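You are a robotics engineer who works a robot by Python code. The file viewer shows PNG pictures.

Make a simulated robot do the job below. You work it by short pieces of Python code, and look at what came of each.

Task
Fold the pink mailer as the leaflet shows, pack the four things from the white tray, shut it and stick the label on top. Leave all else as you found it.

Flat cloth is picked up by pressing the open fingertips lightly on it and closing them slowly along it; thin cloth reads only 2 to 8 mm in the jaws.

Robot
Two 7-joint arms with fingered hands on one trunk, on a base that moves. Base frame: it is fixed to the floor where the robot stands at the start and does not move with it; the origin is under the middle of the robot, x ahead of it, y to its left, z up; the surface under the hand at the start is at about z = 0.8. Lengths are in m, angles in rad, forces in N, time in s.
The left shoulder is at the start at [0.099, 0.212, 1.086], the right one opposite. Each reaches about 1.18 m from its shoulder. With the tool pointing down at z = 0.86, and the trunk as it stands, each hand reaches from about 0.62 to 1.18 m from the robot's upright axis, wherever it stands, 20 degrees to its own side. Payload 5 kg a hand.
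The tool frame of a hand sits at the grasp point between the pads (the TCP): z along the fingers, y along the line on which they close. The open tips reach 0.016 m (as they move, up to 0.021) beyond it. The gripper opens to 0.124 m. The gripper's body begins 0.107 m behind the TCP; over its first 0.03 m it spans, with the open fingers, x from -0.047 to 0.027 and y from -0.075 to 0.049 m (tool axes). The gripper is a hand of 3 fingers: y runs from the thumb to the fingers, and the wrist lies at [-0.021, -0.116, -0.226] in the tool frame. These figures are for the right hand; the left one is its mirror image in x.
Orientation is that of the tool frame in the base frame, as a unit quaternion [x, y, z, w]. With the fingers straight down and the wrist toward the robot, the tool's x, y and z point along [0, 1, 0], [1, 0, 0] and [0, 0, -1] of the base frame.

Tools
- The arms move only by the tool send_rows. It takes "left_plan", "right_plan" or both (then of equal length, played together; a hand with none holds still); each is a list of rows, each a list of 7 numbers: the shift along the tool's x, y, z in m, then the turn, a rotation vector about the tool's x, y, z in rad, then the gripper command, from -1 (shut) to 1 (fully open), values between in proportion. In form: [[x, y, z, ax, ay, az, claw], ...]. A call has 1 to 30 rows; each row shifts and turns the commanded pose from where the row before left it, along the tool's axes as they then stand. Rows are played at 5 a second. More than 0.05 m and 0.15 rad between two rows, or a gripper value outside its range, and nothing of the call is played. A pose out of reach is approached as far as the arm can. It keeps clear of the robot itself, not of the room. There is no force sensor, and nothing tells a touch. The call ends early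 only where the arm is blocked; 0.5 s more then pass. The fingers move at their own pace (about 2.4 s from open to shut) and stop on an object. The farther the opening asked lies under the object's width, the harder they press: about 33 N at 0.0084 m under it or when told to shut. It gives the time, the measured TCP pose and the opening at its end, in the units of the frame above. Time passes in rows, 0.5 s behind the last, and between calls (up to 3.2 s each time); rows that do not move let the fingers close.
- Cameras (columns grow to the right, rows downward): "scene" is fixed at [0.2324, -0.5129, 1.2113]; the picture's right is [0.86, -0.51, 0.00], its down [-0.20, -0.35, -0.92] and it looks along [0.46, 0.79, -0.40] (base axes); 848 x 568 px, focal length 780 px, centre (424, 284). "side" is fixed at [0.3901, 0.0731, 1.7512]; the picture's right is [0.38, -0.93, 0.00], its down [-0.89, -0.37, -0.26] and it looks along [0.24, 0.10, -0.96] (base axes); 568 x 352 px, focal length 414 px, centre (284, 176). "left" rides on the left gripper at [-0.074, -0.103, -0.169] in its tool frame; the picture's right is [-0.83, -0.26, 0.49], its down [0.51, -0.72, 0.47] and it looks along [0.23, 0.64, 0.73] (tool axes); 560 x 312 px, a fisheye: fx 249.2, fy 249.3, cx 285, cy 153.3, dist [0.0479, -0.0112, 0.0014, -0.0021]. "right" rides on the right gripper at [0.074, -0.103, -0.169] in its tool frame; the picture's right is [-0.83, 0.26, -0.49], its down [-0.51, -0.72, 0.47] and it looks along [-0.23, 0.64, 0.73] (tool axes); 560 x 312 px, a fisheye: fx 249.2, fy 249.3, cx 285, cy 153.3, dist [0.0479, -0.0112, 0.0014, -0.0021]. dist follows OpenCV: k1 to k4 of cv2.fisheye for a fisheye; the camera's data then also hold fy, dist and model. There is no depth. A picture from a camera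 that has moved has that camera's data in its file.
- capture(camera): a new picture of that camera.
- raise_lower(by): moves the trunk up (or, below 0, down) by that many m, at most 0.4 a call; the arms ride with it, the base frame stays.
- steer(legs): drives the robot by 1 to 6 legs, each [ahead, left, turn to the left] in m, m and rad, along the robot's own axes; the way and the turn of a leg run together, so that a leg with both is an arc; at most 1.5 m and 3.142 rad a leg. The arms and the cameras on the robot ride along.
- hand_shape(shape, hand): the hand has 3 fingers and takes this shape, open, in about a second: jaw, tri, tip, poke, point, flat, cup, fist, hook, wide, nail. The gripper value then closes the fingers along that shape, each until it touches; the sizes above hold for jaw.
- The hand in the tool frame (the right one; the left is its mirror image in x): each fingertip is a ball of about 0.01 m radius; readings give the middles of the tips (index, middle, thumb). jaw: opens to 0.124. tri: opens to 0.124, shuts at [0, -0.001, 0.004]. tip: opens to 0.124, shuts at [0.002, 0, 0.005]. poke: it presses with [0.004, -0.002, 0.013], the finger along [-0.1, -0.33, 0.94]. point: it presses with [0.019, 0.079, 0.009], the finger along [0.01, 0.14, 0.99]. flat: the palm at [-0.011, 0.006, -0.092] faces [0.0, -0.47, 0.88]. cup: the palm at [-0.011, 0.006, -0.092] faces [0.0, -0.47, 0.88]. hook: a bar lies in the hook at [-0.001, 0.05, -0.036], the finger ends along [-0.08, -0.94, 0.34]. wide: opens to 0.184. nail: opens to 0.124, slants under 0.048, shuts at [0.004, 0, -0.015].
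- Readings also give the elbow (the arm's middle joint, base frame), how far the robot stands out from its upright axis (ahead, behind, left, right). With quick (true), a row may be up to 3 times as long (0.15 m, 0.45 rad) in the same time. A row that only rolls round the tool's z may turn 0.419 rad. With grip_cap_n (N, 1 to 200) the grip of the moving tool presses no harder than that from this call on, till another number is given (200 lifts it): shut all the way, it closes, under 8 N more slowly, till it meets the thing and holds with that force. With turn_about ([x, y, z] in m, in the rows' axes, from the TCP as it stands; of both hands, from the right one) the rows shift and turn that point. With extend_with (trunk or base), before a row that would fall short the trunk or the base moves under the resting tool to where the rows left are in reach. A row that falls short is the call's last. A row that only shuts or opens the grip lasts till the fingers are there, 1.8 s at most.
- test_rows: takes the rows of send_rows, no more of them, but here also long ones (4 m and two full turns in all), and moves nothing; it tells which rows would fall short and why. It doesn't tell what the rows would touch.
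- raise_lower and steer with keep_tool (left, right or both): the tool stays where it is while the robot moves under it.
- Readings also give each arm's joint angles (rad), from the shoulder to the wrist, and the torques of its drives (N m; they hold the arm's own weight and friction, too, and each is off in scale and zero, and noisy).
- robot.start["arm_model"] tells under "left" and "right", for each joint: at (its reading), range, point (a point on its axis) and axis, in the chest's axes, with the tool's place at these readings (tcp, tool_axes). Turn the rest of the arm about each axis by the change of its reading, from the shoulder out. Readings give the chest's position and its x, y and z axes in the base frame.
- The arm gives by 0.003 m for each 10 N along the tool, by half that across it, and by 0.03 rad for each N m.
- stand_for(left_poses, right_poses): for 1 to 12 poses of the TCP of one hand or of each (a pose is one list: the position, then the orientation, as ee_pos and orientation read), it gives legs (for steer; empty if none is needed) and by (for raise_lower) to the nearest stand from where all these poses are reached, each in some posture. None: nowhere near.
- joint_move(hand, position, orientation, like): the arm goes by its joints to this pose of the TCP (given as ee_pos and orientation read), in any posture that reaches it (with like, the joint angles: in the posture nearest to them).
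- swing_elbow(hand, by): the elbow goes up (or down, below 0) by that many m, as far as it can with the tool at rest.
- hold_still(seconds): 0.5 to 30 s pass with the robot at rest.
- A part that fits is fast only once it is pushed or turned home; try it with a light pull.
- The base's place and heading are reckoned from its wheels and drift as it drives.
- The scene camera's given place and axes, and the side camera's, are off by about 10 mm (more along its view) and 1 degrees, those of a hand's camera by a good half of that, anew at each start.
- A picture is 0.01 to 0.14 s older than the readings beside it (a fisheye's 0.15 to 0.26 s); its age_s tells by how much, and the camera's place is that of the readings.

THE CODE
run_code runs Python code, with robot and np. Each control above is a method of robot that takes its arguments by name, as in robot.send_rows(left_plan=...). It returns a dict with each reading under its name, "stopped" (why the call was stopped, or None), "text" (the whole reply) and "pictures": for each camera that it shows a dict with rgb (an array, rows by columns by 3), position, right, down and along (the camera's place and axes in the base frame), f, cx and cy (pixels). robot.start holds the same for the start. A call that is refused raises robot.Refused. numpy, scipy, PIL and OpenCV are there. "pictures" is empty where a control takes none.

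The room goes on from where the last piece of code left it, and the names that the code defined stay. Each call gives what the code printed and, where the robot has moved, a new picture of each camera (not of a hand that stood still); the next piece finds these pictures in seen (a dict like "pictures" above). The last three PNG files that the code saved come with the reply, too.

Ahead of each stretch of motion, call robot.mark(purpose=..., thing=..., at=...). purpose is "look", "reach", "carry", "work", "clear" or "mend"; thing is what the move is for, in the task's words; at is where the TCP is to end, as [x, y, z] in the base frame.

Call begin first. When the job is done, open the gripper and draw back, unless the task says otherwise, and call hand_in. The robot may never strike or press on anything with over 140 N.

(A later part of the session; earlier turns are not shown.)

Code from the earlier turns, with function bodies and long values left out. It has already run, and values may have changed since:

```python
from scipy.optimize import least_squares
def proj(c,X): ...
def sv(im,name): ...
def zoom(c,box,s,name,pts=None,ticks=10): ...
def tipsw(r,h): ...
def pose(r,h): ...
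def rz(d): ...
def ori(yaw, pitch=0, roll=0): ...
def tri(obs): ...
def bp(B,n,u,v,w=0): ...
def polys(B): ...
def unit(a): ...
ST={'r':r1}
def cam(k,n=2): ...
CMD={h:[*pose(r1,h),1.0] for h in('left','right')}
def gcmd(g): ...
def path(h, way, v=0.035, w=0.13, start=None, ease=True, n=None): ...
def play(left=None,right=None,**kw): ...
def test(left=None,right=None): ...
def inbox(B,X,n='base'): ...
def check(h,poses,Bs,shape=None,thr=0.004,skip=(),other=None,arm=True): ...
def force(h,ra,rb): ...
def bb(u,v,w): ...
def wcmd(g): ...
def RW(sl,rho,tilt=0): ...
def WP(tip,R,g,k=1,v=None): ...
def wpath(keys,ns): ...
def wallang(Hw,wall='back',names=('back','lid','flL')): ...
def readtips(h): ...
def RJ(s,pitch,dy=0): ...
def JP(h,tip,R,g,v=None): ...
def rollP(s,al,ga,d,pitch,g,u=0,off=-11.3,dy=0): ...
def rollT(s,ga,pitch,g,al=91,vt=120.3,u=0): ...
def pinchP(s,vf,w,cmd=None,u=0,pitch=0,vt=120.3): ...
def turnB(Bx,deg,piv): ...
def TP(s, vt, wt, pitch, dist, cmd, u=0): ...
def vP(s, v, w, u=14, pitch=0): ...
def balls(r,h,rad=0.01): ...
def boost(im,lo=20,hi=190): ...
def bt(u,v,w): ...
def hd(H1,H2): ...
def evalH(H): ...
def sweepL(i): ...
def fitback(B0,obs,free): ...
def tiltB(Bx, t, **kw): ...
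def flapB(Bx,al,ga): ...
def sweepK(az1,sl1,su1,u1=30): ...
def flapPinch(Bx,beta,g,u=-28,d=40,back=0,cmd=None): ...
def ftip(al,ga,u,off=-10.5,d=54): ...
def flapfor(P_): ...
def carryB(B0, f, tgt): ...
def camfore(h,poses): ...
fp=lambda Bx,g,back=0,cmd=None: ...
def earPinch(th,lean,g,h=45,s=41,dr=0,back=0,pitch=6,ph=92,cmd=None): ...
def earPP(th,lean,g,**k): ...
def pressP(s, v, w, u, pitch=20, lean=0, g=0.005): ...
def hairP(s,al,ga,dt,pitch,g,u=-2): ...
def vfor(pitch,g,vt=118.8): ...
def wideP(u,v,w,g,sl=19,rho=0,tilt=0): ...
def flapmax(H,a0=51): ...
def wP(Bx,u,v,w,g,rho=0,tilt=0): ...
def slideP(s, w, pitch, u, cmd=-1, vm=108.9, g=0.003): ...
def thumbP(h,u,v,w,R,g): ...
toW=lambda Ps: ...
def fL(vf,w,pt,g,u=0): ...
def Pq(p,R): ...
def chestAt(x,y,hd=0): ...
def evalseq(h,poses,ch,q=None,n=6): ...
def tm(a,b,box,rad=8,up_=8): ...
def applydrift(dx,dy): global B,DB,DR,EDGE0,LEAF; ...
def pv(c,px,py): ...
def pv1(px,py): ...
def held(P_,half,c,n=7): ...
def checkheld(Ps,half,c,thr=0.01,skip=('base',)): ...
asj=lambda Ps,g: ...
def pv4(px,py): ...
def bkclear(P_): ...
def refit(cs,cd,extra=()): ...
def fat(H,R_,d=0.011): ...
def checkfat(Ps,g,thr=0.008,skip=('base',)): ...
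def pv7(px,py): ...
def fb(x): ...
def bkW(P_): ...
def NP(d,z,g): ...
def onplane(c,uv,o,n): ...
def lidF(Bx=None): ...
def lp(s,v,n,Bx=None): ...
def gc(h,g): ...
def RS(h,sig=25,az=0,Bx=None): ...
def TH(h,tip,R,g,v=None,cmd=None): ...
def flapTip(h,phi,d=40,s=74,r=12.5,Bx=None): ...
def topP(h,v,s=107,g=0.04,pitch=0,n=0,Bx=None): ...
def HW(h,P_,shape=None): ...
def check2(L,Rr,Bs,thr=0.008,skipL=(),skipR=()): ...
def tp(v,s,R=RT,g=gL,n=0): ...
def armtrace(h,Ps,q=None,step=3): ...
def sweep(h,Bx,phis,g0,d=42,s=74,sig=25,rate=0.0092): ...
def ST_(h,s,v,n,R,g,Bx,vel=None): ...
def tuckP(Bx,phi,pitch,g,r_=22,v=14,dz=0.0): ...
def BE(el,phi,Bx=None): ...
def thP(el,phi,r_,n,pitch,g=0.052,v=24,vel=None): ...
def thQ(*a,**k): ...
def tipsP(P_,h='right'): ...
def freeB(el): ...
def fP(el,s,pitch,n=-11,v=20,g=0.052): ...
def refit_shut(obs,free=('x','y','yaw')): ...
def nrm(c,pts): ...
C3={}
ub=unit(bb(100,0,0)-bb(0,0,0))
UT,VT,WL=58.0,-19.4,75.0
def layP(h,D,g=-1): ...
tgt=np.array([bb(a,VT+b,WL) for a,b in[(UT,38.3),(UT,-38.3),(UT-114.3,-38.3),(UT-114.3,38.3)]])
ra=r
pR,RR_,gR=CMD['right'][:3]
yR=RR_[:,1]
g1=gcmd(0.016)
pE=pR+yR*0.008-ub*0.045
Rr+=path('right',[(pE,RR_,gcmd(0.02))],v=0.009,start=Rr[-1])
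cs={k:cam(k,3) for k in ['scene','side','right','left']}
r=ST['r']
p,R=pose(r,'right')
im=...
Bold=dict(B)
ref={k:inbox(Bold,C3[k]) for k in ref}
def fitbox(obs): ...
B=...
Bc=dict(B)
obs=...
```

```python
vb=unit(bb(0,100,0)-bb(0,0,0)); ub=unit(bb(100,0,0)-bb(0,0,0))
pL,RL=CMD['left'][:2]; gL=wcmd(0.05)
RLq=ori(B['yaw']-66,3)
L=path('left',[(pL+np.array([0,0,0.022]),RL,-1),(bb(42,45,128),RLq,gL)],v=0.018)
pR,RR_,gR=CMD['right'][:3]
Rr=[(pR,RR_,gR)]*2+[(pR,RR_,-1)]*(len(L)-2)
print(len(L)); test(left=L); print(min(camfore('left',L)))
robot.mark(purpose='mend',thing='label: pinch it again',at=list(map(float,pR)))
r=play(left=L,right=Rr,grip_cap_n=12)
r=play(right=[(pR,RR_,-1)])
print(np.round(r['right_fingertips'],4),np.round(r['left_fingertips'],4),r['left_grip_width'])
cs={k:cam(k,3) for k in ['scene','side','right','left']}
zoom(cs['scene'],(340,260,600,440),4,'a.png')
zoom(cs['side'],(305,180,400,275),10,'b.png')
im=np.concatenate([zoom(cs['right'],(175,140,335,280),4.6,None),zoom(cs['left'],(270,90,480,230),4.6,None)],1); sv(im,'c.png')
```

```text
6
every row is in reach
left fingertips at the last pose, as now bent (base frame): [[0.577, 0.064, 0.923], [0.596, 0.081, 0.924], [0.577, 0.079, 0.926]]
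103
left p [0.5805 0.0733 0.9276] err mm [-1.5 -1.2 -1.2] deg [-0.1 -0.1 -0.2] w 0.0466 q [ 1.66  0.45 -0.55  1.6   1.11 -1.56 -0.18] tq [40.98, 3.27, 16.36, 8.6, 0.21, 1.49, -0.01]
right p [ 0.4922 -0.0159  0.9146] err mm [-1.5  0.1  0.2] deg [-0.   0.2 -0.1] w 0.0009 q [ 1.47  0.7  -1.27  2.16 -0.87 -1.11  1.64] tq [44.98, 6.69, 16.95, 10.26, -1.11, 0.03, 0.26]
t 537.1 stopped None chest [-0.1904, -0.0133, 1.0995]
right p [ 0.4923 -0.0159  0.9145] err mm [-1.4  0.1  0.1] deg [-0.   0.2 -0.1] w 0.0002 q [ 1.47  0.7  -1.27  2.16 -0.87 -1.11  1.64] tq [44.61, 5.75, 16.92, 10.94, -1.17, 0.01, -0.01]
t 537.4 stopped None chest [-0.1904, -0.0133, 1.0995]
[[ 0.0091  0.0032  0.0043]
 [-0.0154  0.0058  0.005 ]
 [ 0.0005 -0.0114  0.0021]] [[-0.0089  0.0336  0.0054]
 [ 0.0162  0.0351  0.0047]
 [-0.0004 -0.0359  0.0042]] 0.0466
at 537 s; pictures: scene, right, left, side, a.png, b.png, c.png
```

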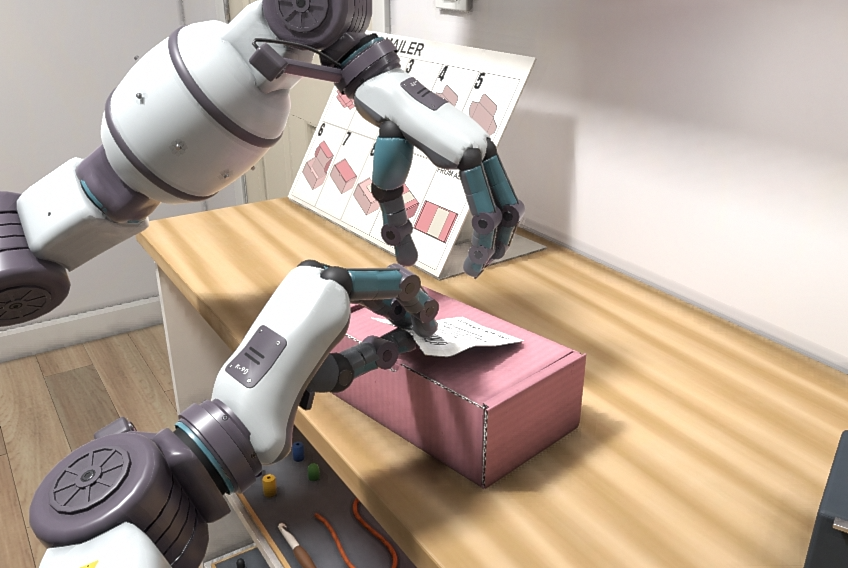

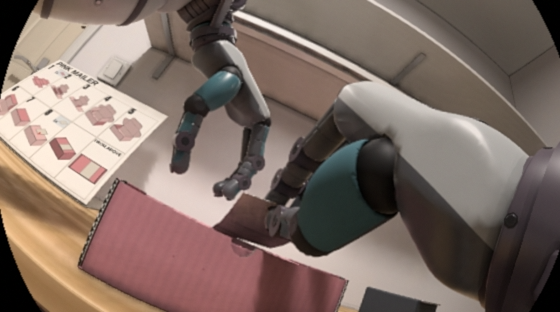

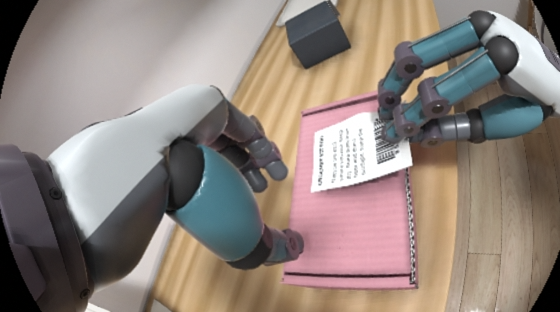

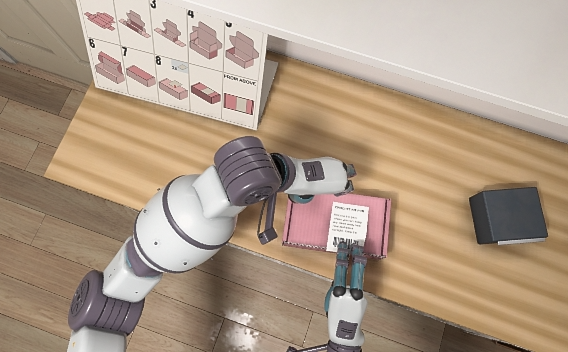

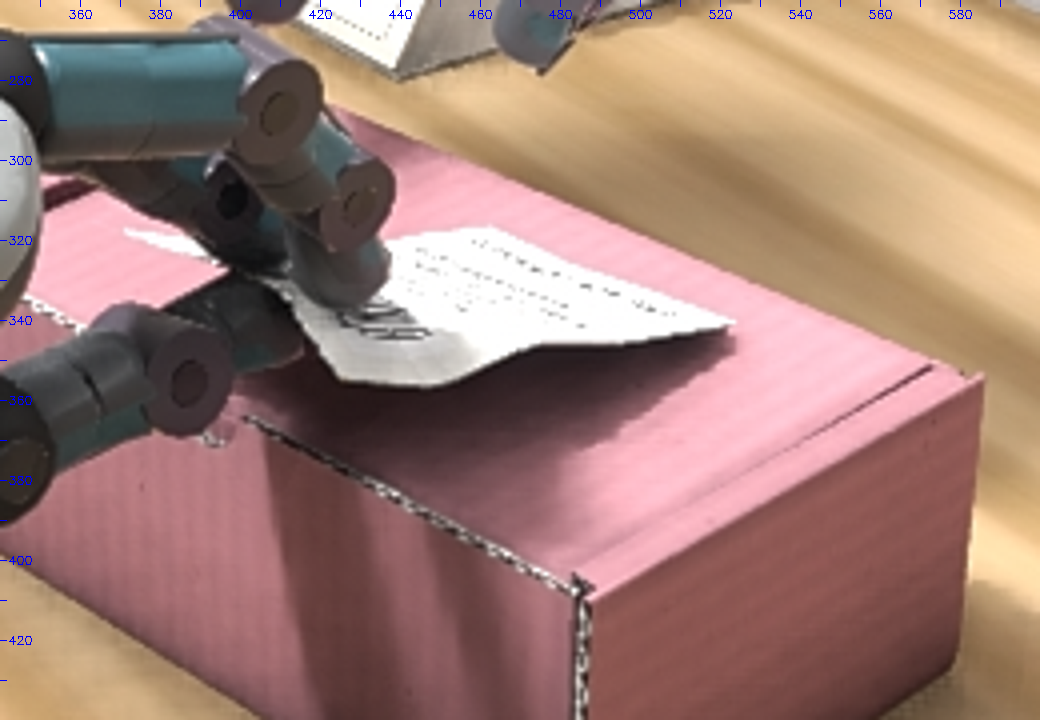

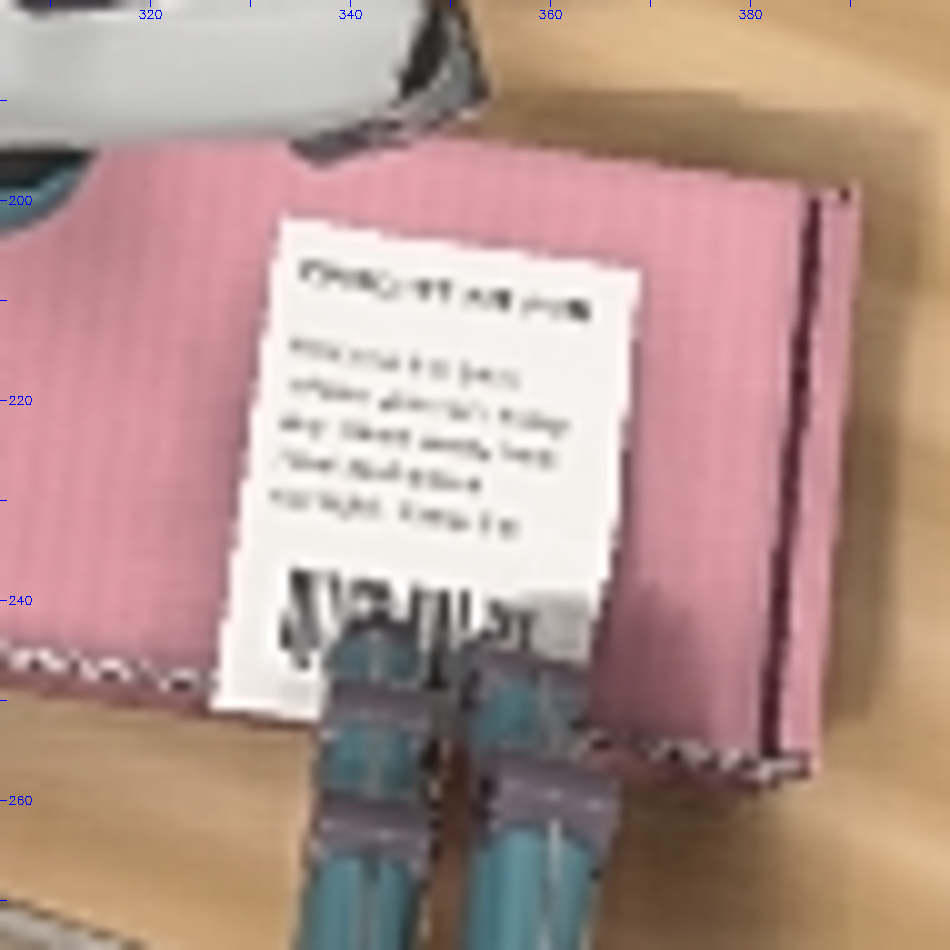

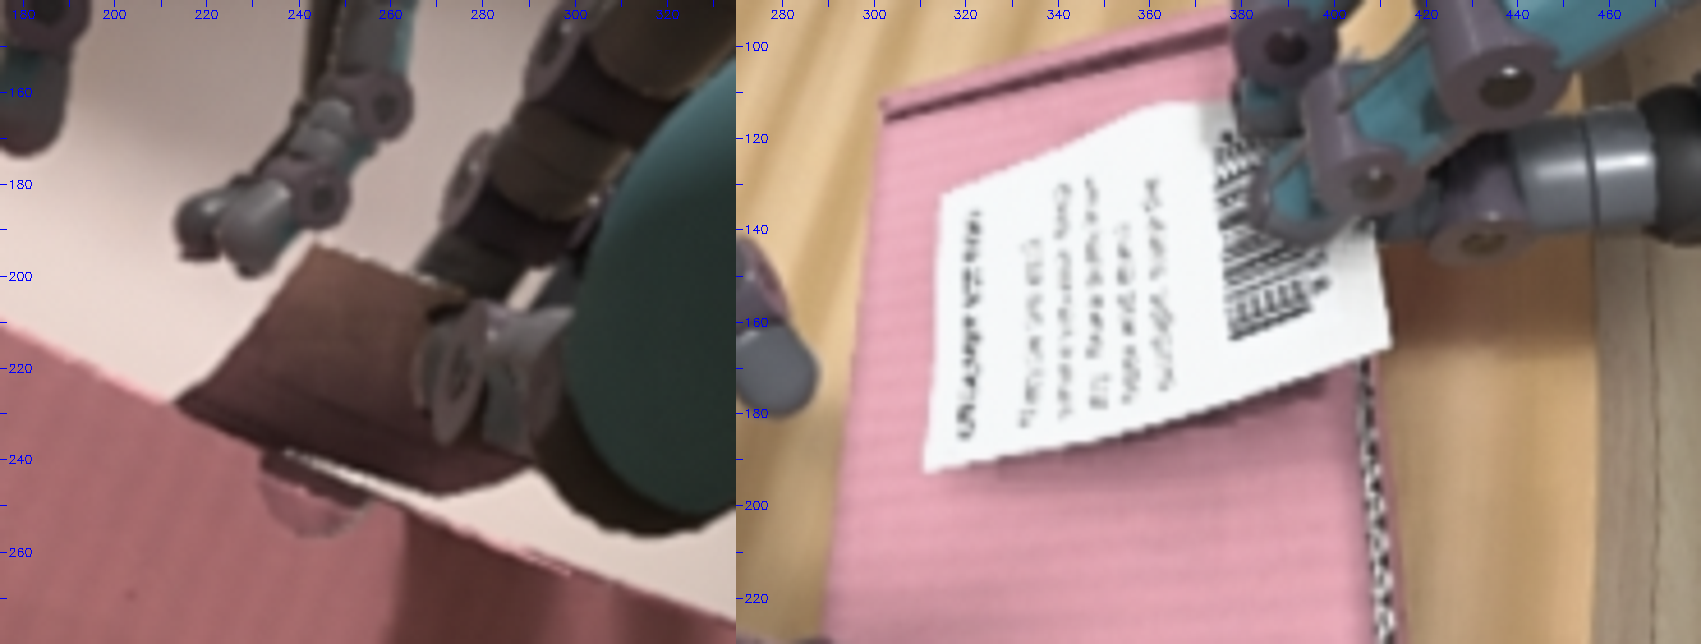

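```python
r=ST['r']; p,R=pose(r,'right')
obs={'nl':[(cs['right'],(243.3,193)),(cs['side'],(326,250.8)),(cs['scene'],(371,317.3))],
'fr':[(cs['side'],(369,207)),(cs['scene'],(524,340.8)),(cs['right'],(271,247.8)),(cs['left'],(314.7,132.3))],
'fl':[(cs['scene'],(462,316.3)),(cs['side'],(333.3,201.5)),(cs['left'],(310.7,192.7))]}
X={}
for k,o in obs.items():
    X[k],e=tri(o); print(k,np.round(inbox(B,X[k]),1),e,'tool',np.round(R.T@(X[k]-p)*1000,1))
X['nr']=tri([(cs['scene'],(424.5,355)),(cs['side'],(363,256))])[0]; print('nr',inbox(B,X['nr']))
print(inbox(B,p))
```

```text
nl [-70.5  18.4 109.1] [1.4, 0.8, 1.3] tool [39.1 -7.4 -2.1]
fr [ 35.7 -62.6  79.9] [0.1, 1.2, 1.1, 1.1] tool [-41.1   2.2 108.1]
fl [38.1 13.6 75.2] [0.6, 0.2, 0.7] tool [ 34.8  -5.4 111.7]
nr [-72.7447 -53.2159 103.7072]
[-66.9246 -21.0501 113.6664]
at 537 s; pictures: none, as the robot has not moved
```

```python
pR,RR_,gR=CMD['right'][:3]
Rn=rz(2.3)@RR_; pN=pR+ub*0.0208+vb*0.0009+np.array([0,0,-0.0015])
way=[(pR+np.array([0,0,0.010])+ub*0.002,RR_,-1),(pN+np.array([0,0,0.011])+ub*0.002,Rn,-1),(pN,Rn,-1)]
robot.mark(purpose='mend',thing='label: lay it on its mark again',at=list(map(float,pN)))
r=play(right=path('right',way,v=0.007))
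cs={k:cam(k,3) for k in ['scene','side','right','left']}
tgt=np.array([bb(a,VT+b,WL) for a,b in[(58,38.3),(58,-38.3),(58-114.3,-38.3),(58-114.3,38.3)]])
zoom(cs['scene'],(340,260,600,440),4,'a.png',pts=proj(cs['scene'],tgt))
zoom(cs['side'],(305,180,400,275),10,'b.png',pts=proj(cs['side'],tgt))
im=np.concatenate([zoom(cs['right'],(175,140,335,280),4.6,None),zoom(cs['left'],(270,90,480,230),4.6,None,pts=proj(cs['left'],tgt))],1); sv(im,'c.png')
```

```text
right p [ 0.5113 -0.0091  0.9127] err mm [-2.4  1.  -0.2] deg [-0.   0.1  0.2] w 0.0002 q [ 1.48  0.7  -1.26  2.11 -0.86 -1.03  1.68] tq [46.73, 5.72, 17.67, 9.93, -0.87, 0.1, 0.09]
t 539.4 stopped None chest [-0.1904, -0.0134, 1.0995]
at 539 s; pictures: scene, right, side, a.png, b.png, c.png
```

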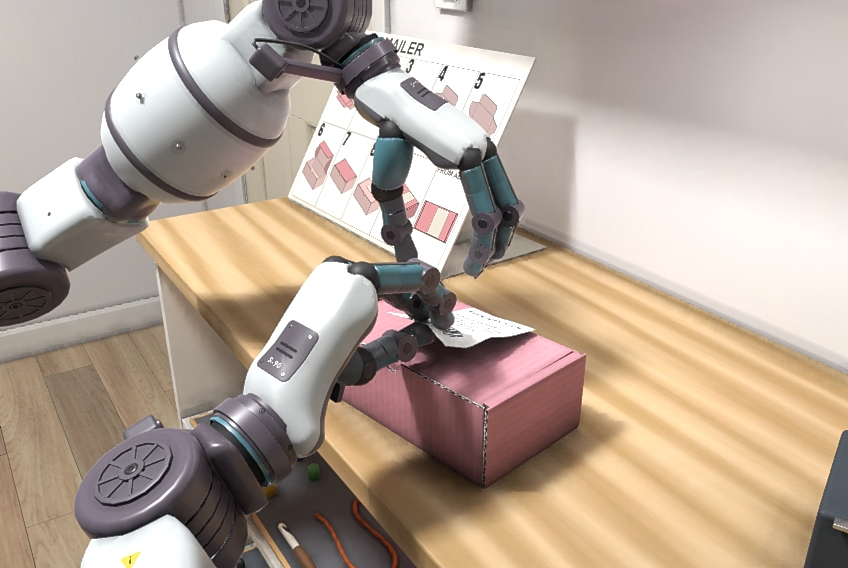

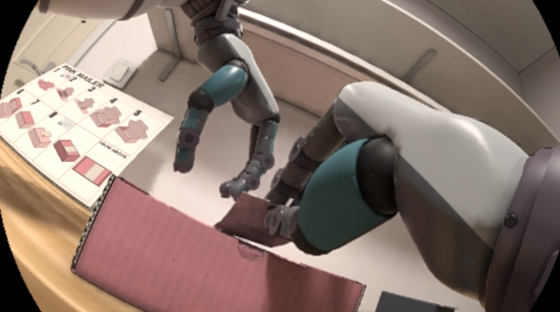

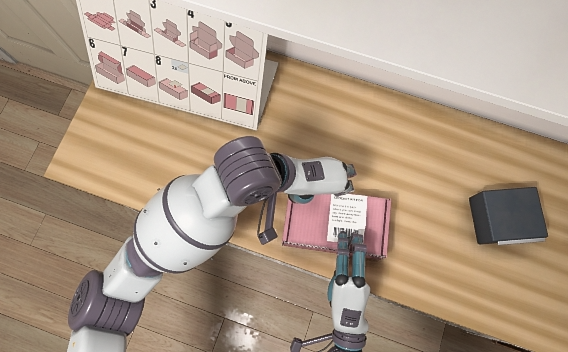

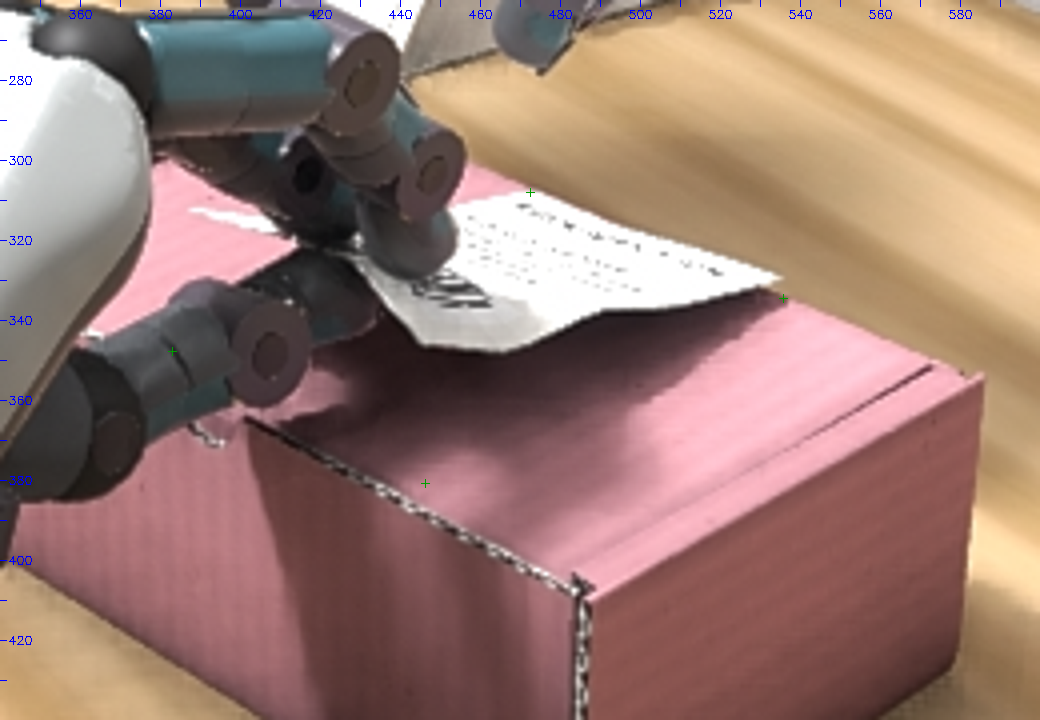

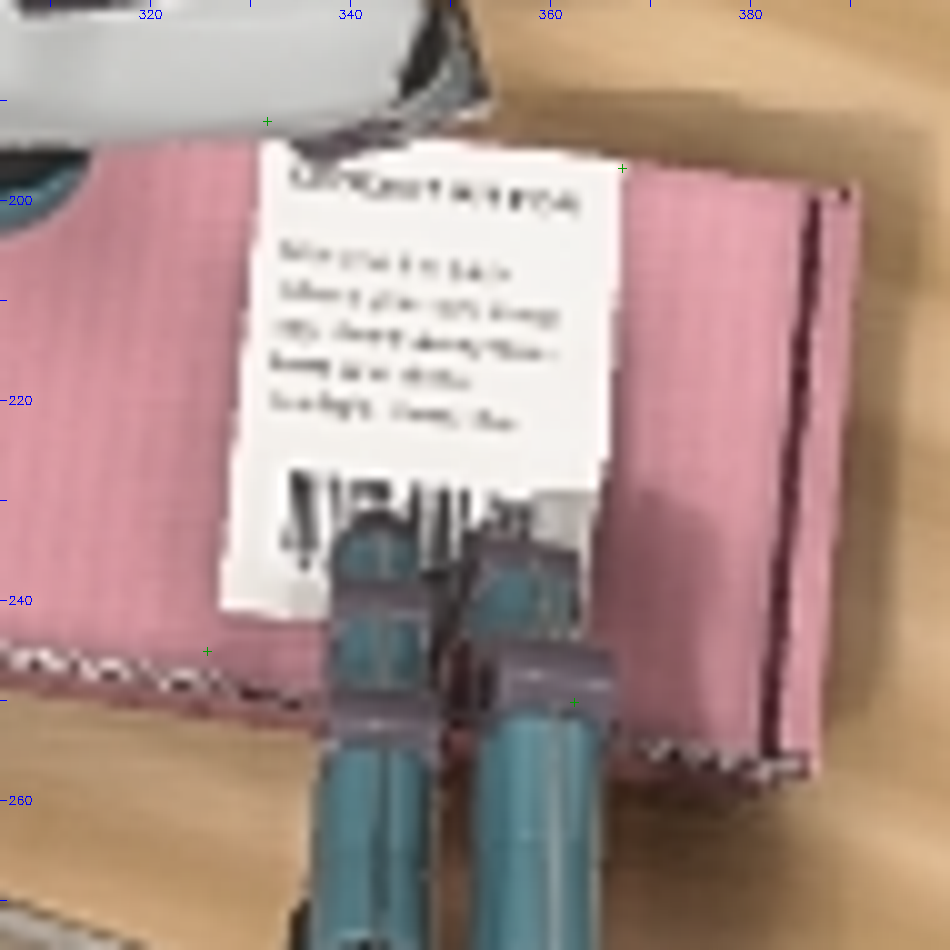

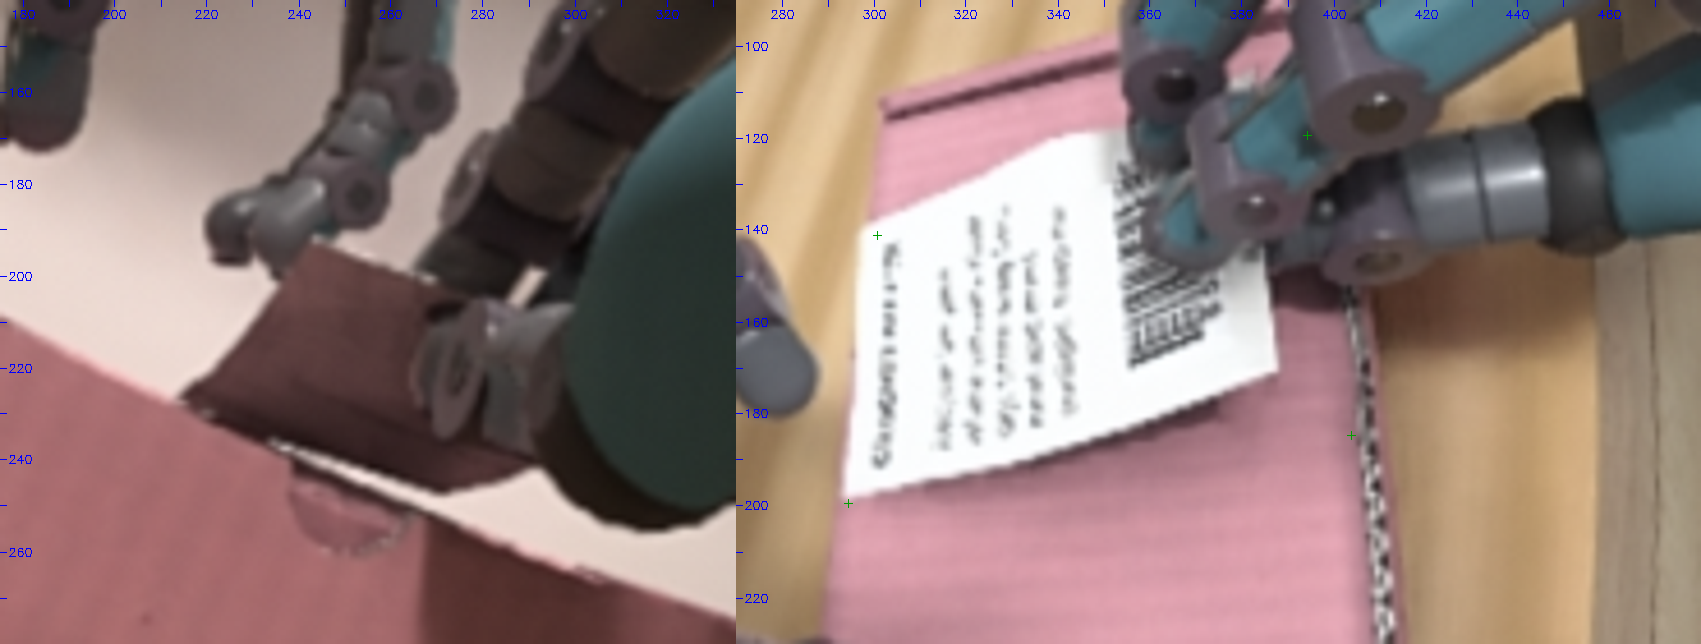

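```python
RLq=ori(B['yaw']-79,3); gL=wcmd(0.04)
pP=bb(31.5,VT,87)+np.array([0.0012,0.0005,0])
wl=[(bb(33,0,120),RLq,gL),(pP+np.array([0,0,0.02]),RLq,gL),(pP+np.array([0,0,0.009]),RLq,gL,0.006)]
L=path('left',wl,v=0.018)
check('left',L+[(pP,RLq,gL)],Bc,shape='jaw',thr=0.03,skip=tuple(polys(Bc)),other=HW('right',tuple(CMD['right']))); cf=min(camfore('left',L+[(pP,RLq,gL)])); print(cf,len(L))
test(left=L+[(pP,RLq,gL)])
if cf>=72:
    robot.mark(purpose='work',thing='label: press its far end on the lid',at=list(map(float,pP)))
    pR,RR_,gR=CMD['right'][:3]
    r=play(left=L); ra=r
    r=play(left=path('left',[(pP,RLq,gL)],n=3,ease=False),right=path('right',[(pR+ub*0.0015,RR_,-1)],n=3,ease=False))
    print(force('left',ra,r),inbox(B,tipsw(r,'left')))
    cs={k:cam(k,3) for k in ['scene','side','right','left']}
    zoom(cs['scene'],(340,240,600,420),4,'a.png',pts=proj(cs['scene'],tgt))
    im=np.concatenate([zoom(cs['right'],(175,140,335,280),4.6,None),zoom(cs['left'],(220,150,430,290),4.6,None,pts=proj(cs['left'],tgt))],1); sv(im,'c.png')
```

```text
left 8 {}
   q range [ 1.67  0.38 -0.67  1.47  1.14 -1.55 -0.38] [ 1.71  0.44 -0.57  1.57  1.23 -1.48 -0.22]
94 7
every row is in reach
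left fingertips at the last pose, as now bent (base frame): [[0.593, -0.025, 0.884], [0.616, -0.015, 0.884], [0.572, 0.041, 0.881]]
left p [0.5872 0.0102 0.8966] err mm [-1.4  0.2 -0.2] deg [-0.  -0.2 -0. ] w 0.0405 q [ 1.67  0.36 -0.6   1.49  1.18 -1.53 -0.39] tq [42.76, 1.72, 16.06, 9.72, 0.36, 1.43, 0.03]
t 541.2 stopped None chest [-0.1904, -0.0133, 1.0995]
left p [0.586  0.0097 0.8935] err mm [-2.6 -0.3  5.7] deg [ 0.3 -0.2  0.1] w 0.04 q [ 1.67  0.36 -0.6   1.48  1.17 -1.53 -0.39] tq [34.97, 2.13, 11.22, 7.19, -0.05, 0.19, -0.19]
right p [ 0.5149 -0.009   0.9129] err mm [-0.2  0.8 -0. ] deg [-0.   0.1  0.2] w 0.0002 q [ 1.48  0.7  -1.25  2.11 -0.86 -1.02  1.69] tq [45.54, 6.94, 17.39, 10.12, -1.16, -0.16, 0.19]
t 543.0 stopped None chest [-0.1905, -0.0136, 1.0993]
[0.6 1.4 9.9] [[ 26.5576 -50.737   89.7869]
 [ 52.1751 -45.7347  89.6342]
 [ 24.7243  10.7192  87.6072]]
at 543 s; pictures: scene, left, side, a.png, c.png
```

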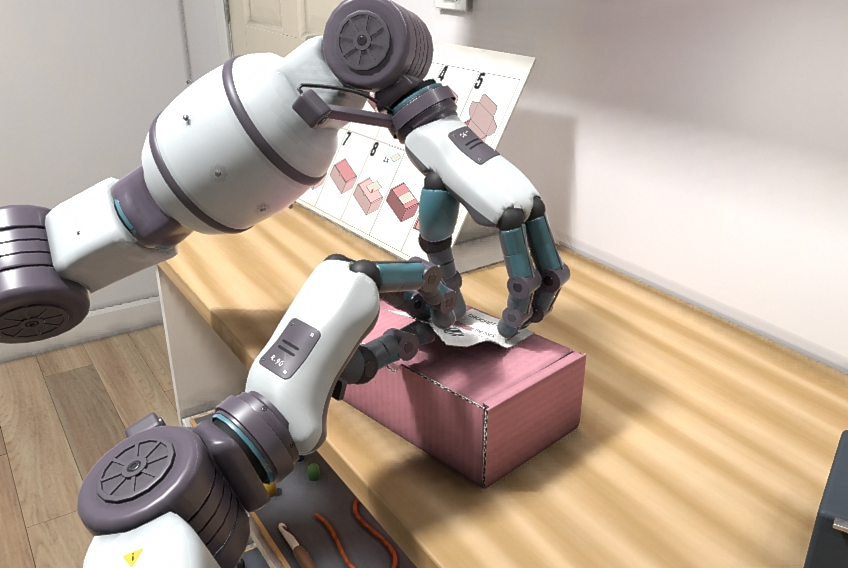

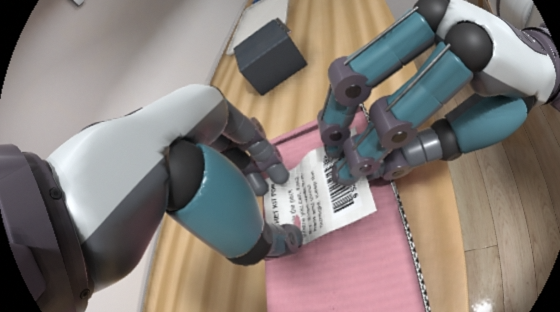

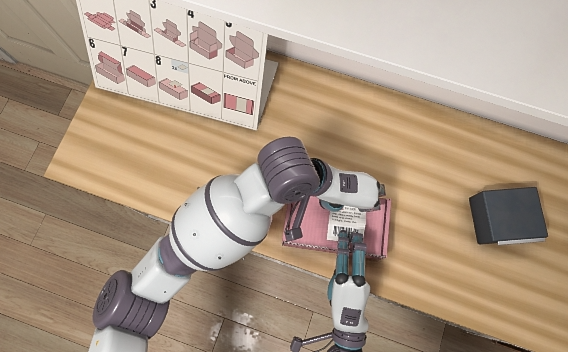

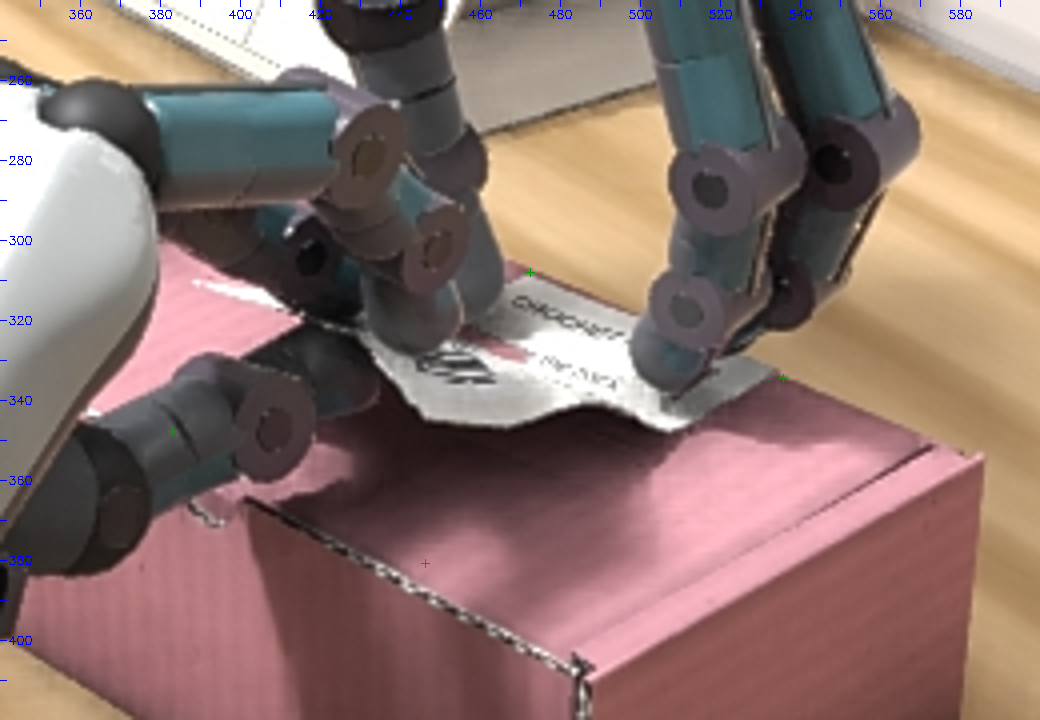

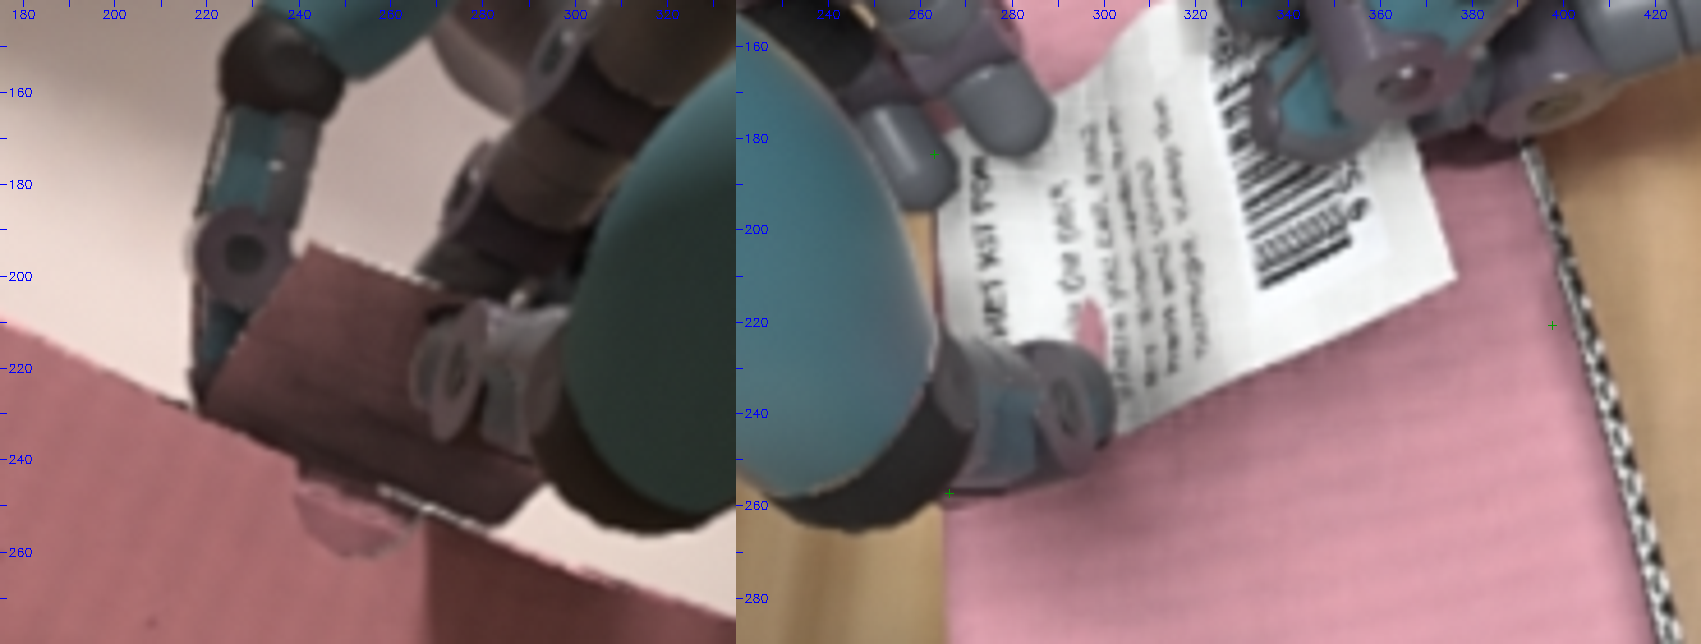

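```python
pR,RR_,gR=CMD['right'][:3]; g1=gcmd(0.016)
robot.mark(purpose='clear',thing='label',at=list(map(float,pR)))
t0=ST['r']['time']
r=play(right=[(pR,RR_,g1)])
print(np.round(r['right_fingertips'],4),inbox(B,tipsw(r,'right')))
cs={k:cam(k,3) for k in ['scene','side','right','left']}
zoom(cs['scene'],(340,240,600,420),4,'a.png',pts=proj(cs['scene'],tgt))
im=np.concatenate([zoom(cs['right'],(175,140,335,280),4.6,None),zoom(cs['left'],(220,130,430,270),4.6,None,pts=proj(cs['left'],tgt))],1); sv(im,'c.png')
```

```text
right p [ 0.515  -0.0092  0.9129] err mm [-0.1  0.6 -0. ] deg [-0.1  0.1  0.1] w 0.0191 q [ 1.48  0.7  -1.25  2.11 -0.86 -1.02  1.68] tq [46.51, 6.26, 16.9, 10.75, -0.89, 0.01, 0.02]
t 545.4 stopped None chest [-0.1904, -0.0137, 1.0993]
[[ 0.0084  0.0173  0.0049]
 [-0.0148  0.0168  0.0035]
 [ 0.0004 -0.0225  0.0038]] [[-33.4143 -12.1014 127.3489]
 [-34.3546 -35.3035 126.2406]
 [-46.713  -18.6801  89.5452]]
at 545 s; pictures: scene, right, side, a.png, c.png
```

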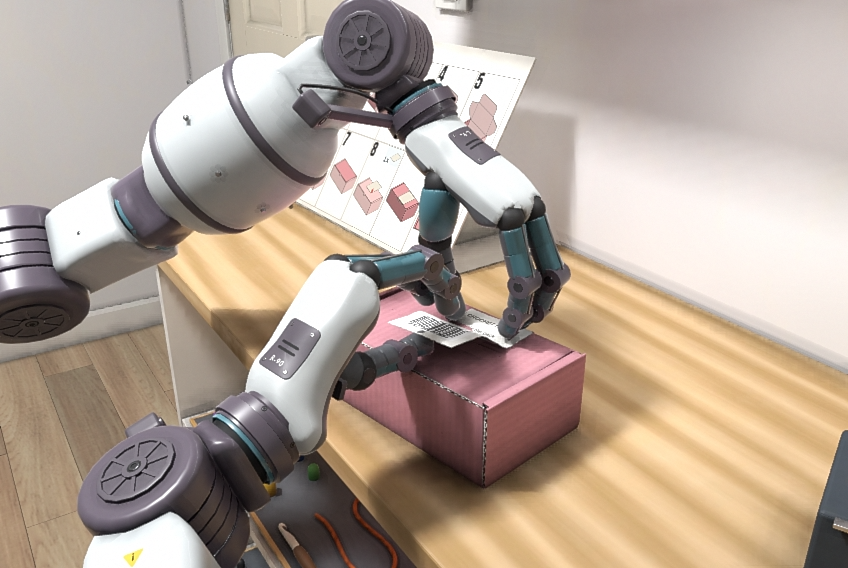

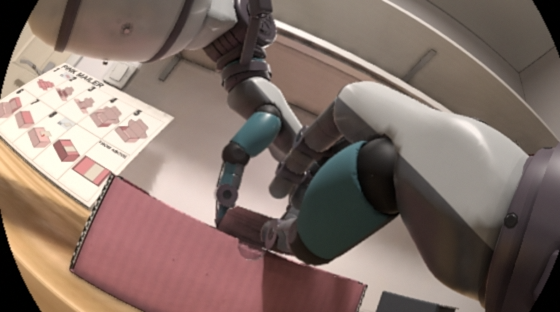

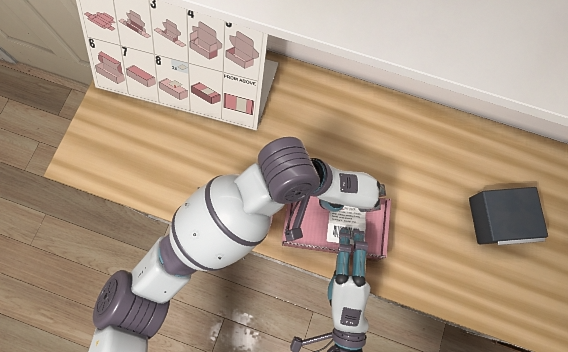

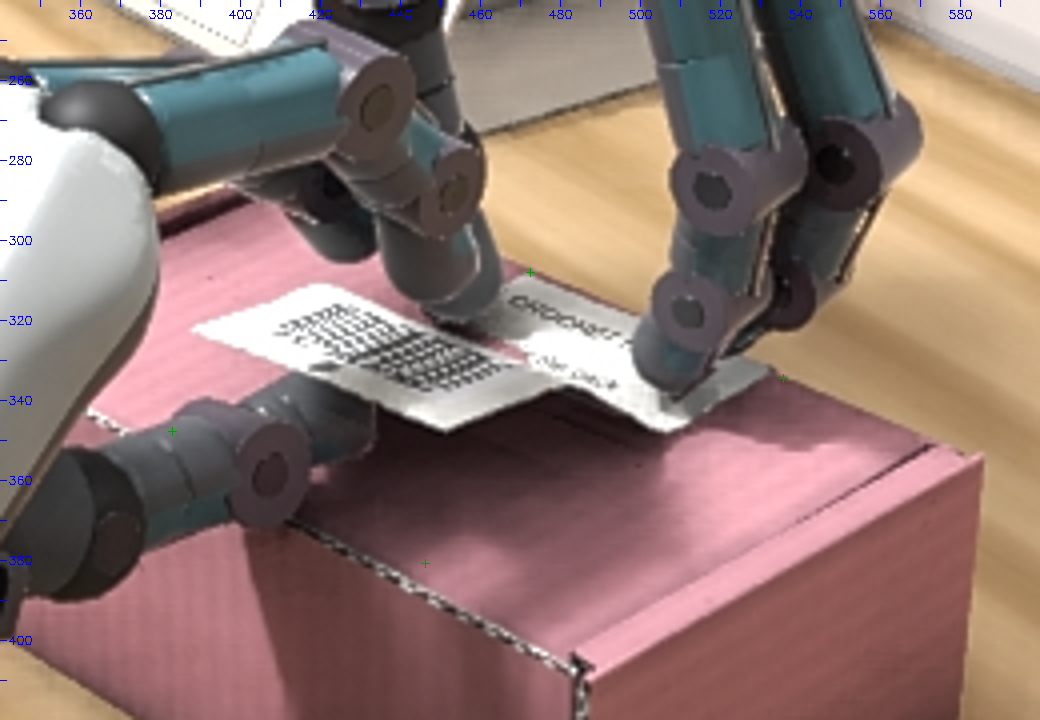

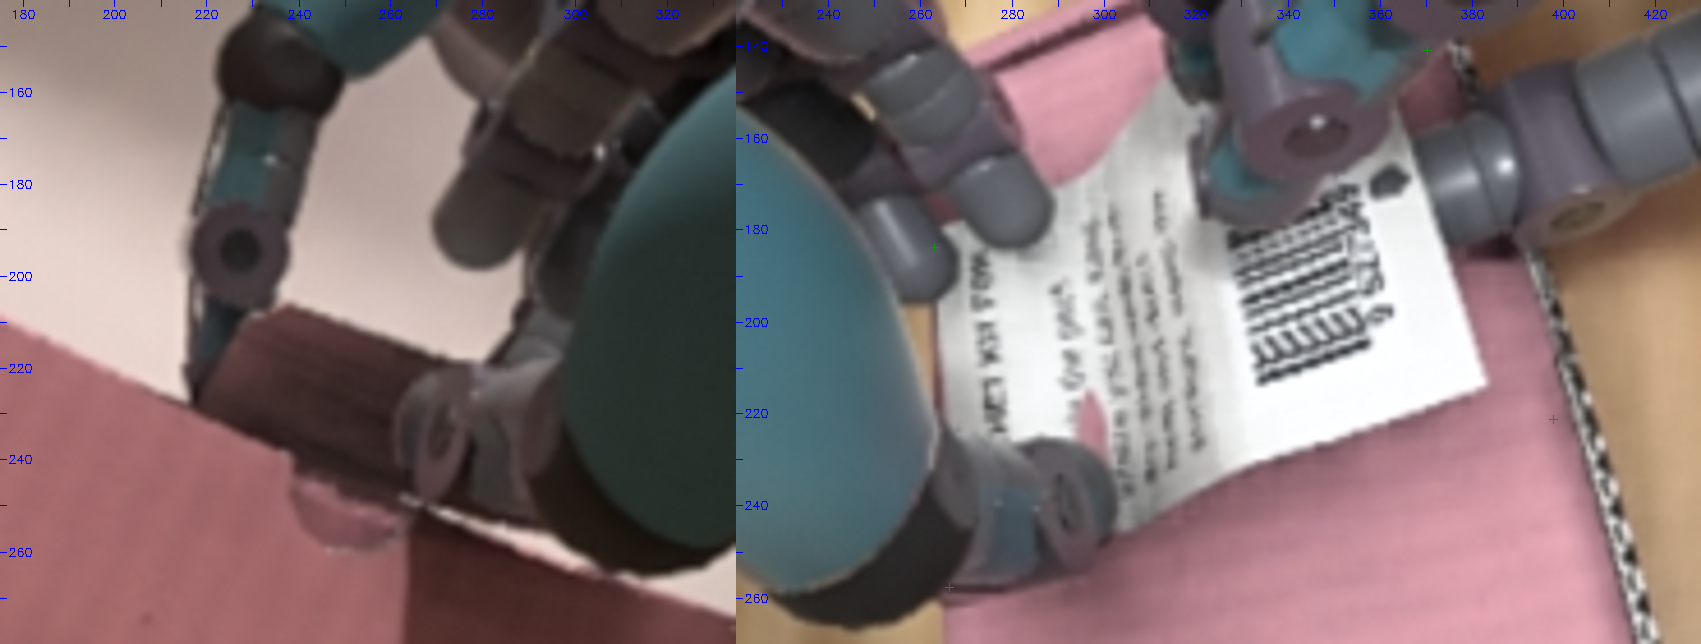

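```python
pR,RR_,gR=CMD['right'][:3]
r1=ST['r']; pE=pR-ub*0.010+np.array([0,0,0.001])
robot.mark(purpose='clear',thing='label',at=list(map(float,pE)))
r=play(right=path('right',[(pE,RR_,gR)],n=4,ease=False))
print(force('right',r1,r),force('left',r1,r),r['right_grip_width'],inbox(B,tipsw(r,'right')))
cs={k:cam(k,3) for k in ['scene','side','right','left']}
zoom(cs['scene'],(340,240,600,420),4,'a.png',pts=proj(cs['scene'],tgt))
im=np.concatenate([zoom(cs['right'],(175,140,335,280),4.6,None),zoom(cs['left'],(220,130,430,270),4.6,None,pts=proj(cs['left'],tgt))],1); sv(im,'c.png')
```

```text
right p [ 0.5047 -0.0115  0.9145] err mm [-0.7  0.7  0.6] deg [-0.  0.  0.] w 0.0202 q [ 1.48  0.71 -1.26  2.13 -0.86 -1.04  1.68] tq [46.07, 6.36, 17.02, 10.23, -1.07, -0.02, 0.02]
t 546.7 stopped None chest [-0.1906, -0.0137, 1.0991]
[-0.2  0.1 -0.4] [-2.2  0.9 -0.7] 0.0202 [[-43.9705 -11.8634 128.9637]
 [-44.933  -35.0637 127.8369]
 [-57.641  -19.0247  91.4602]]
at 547 s; pictures: scene, right, side, a.png, c.png
```

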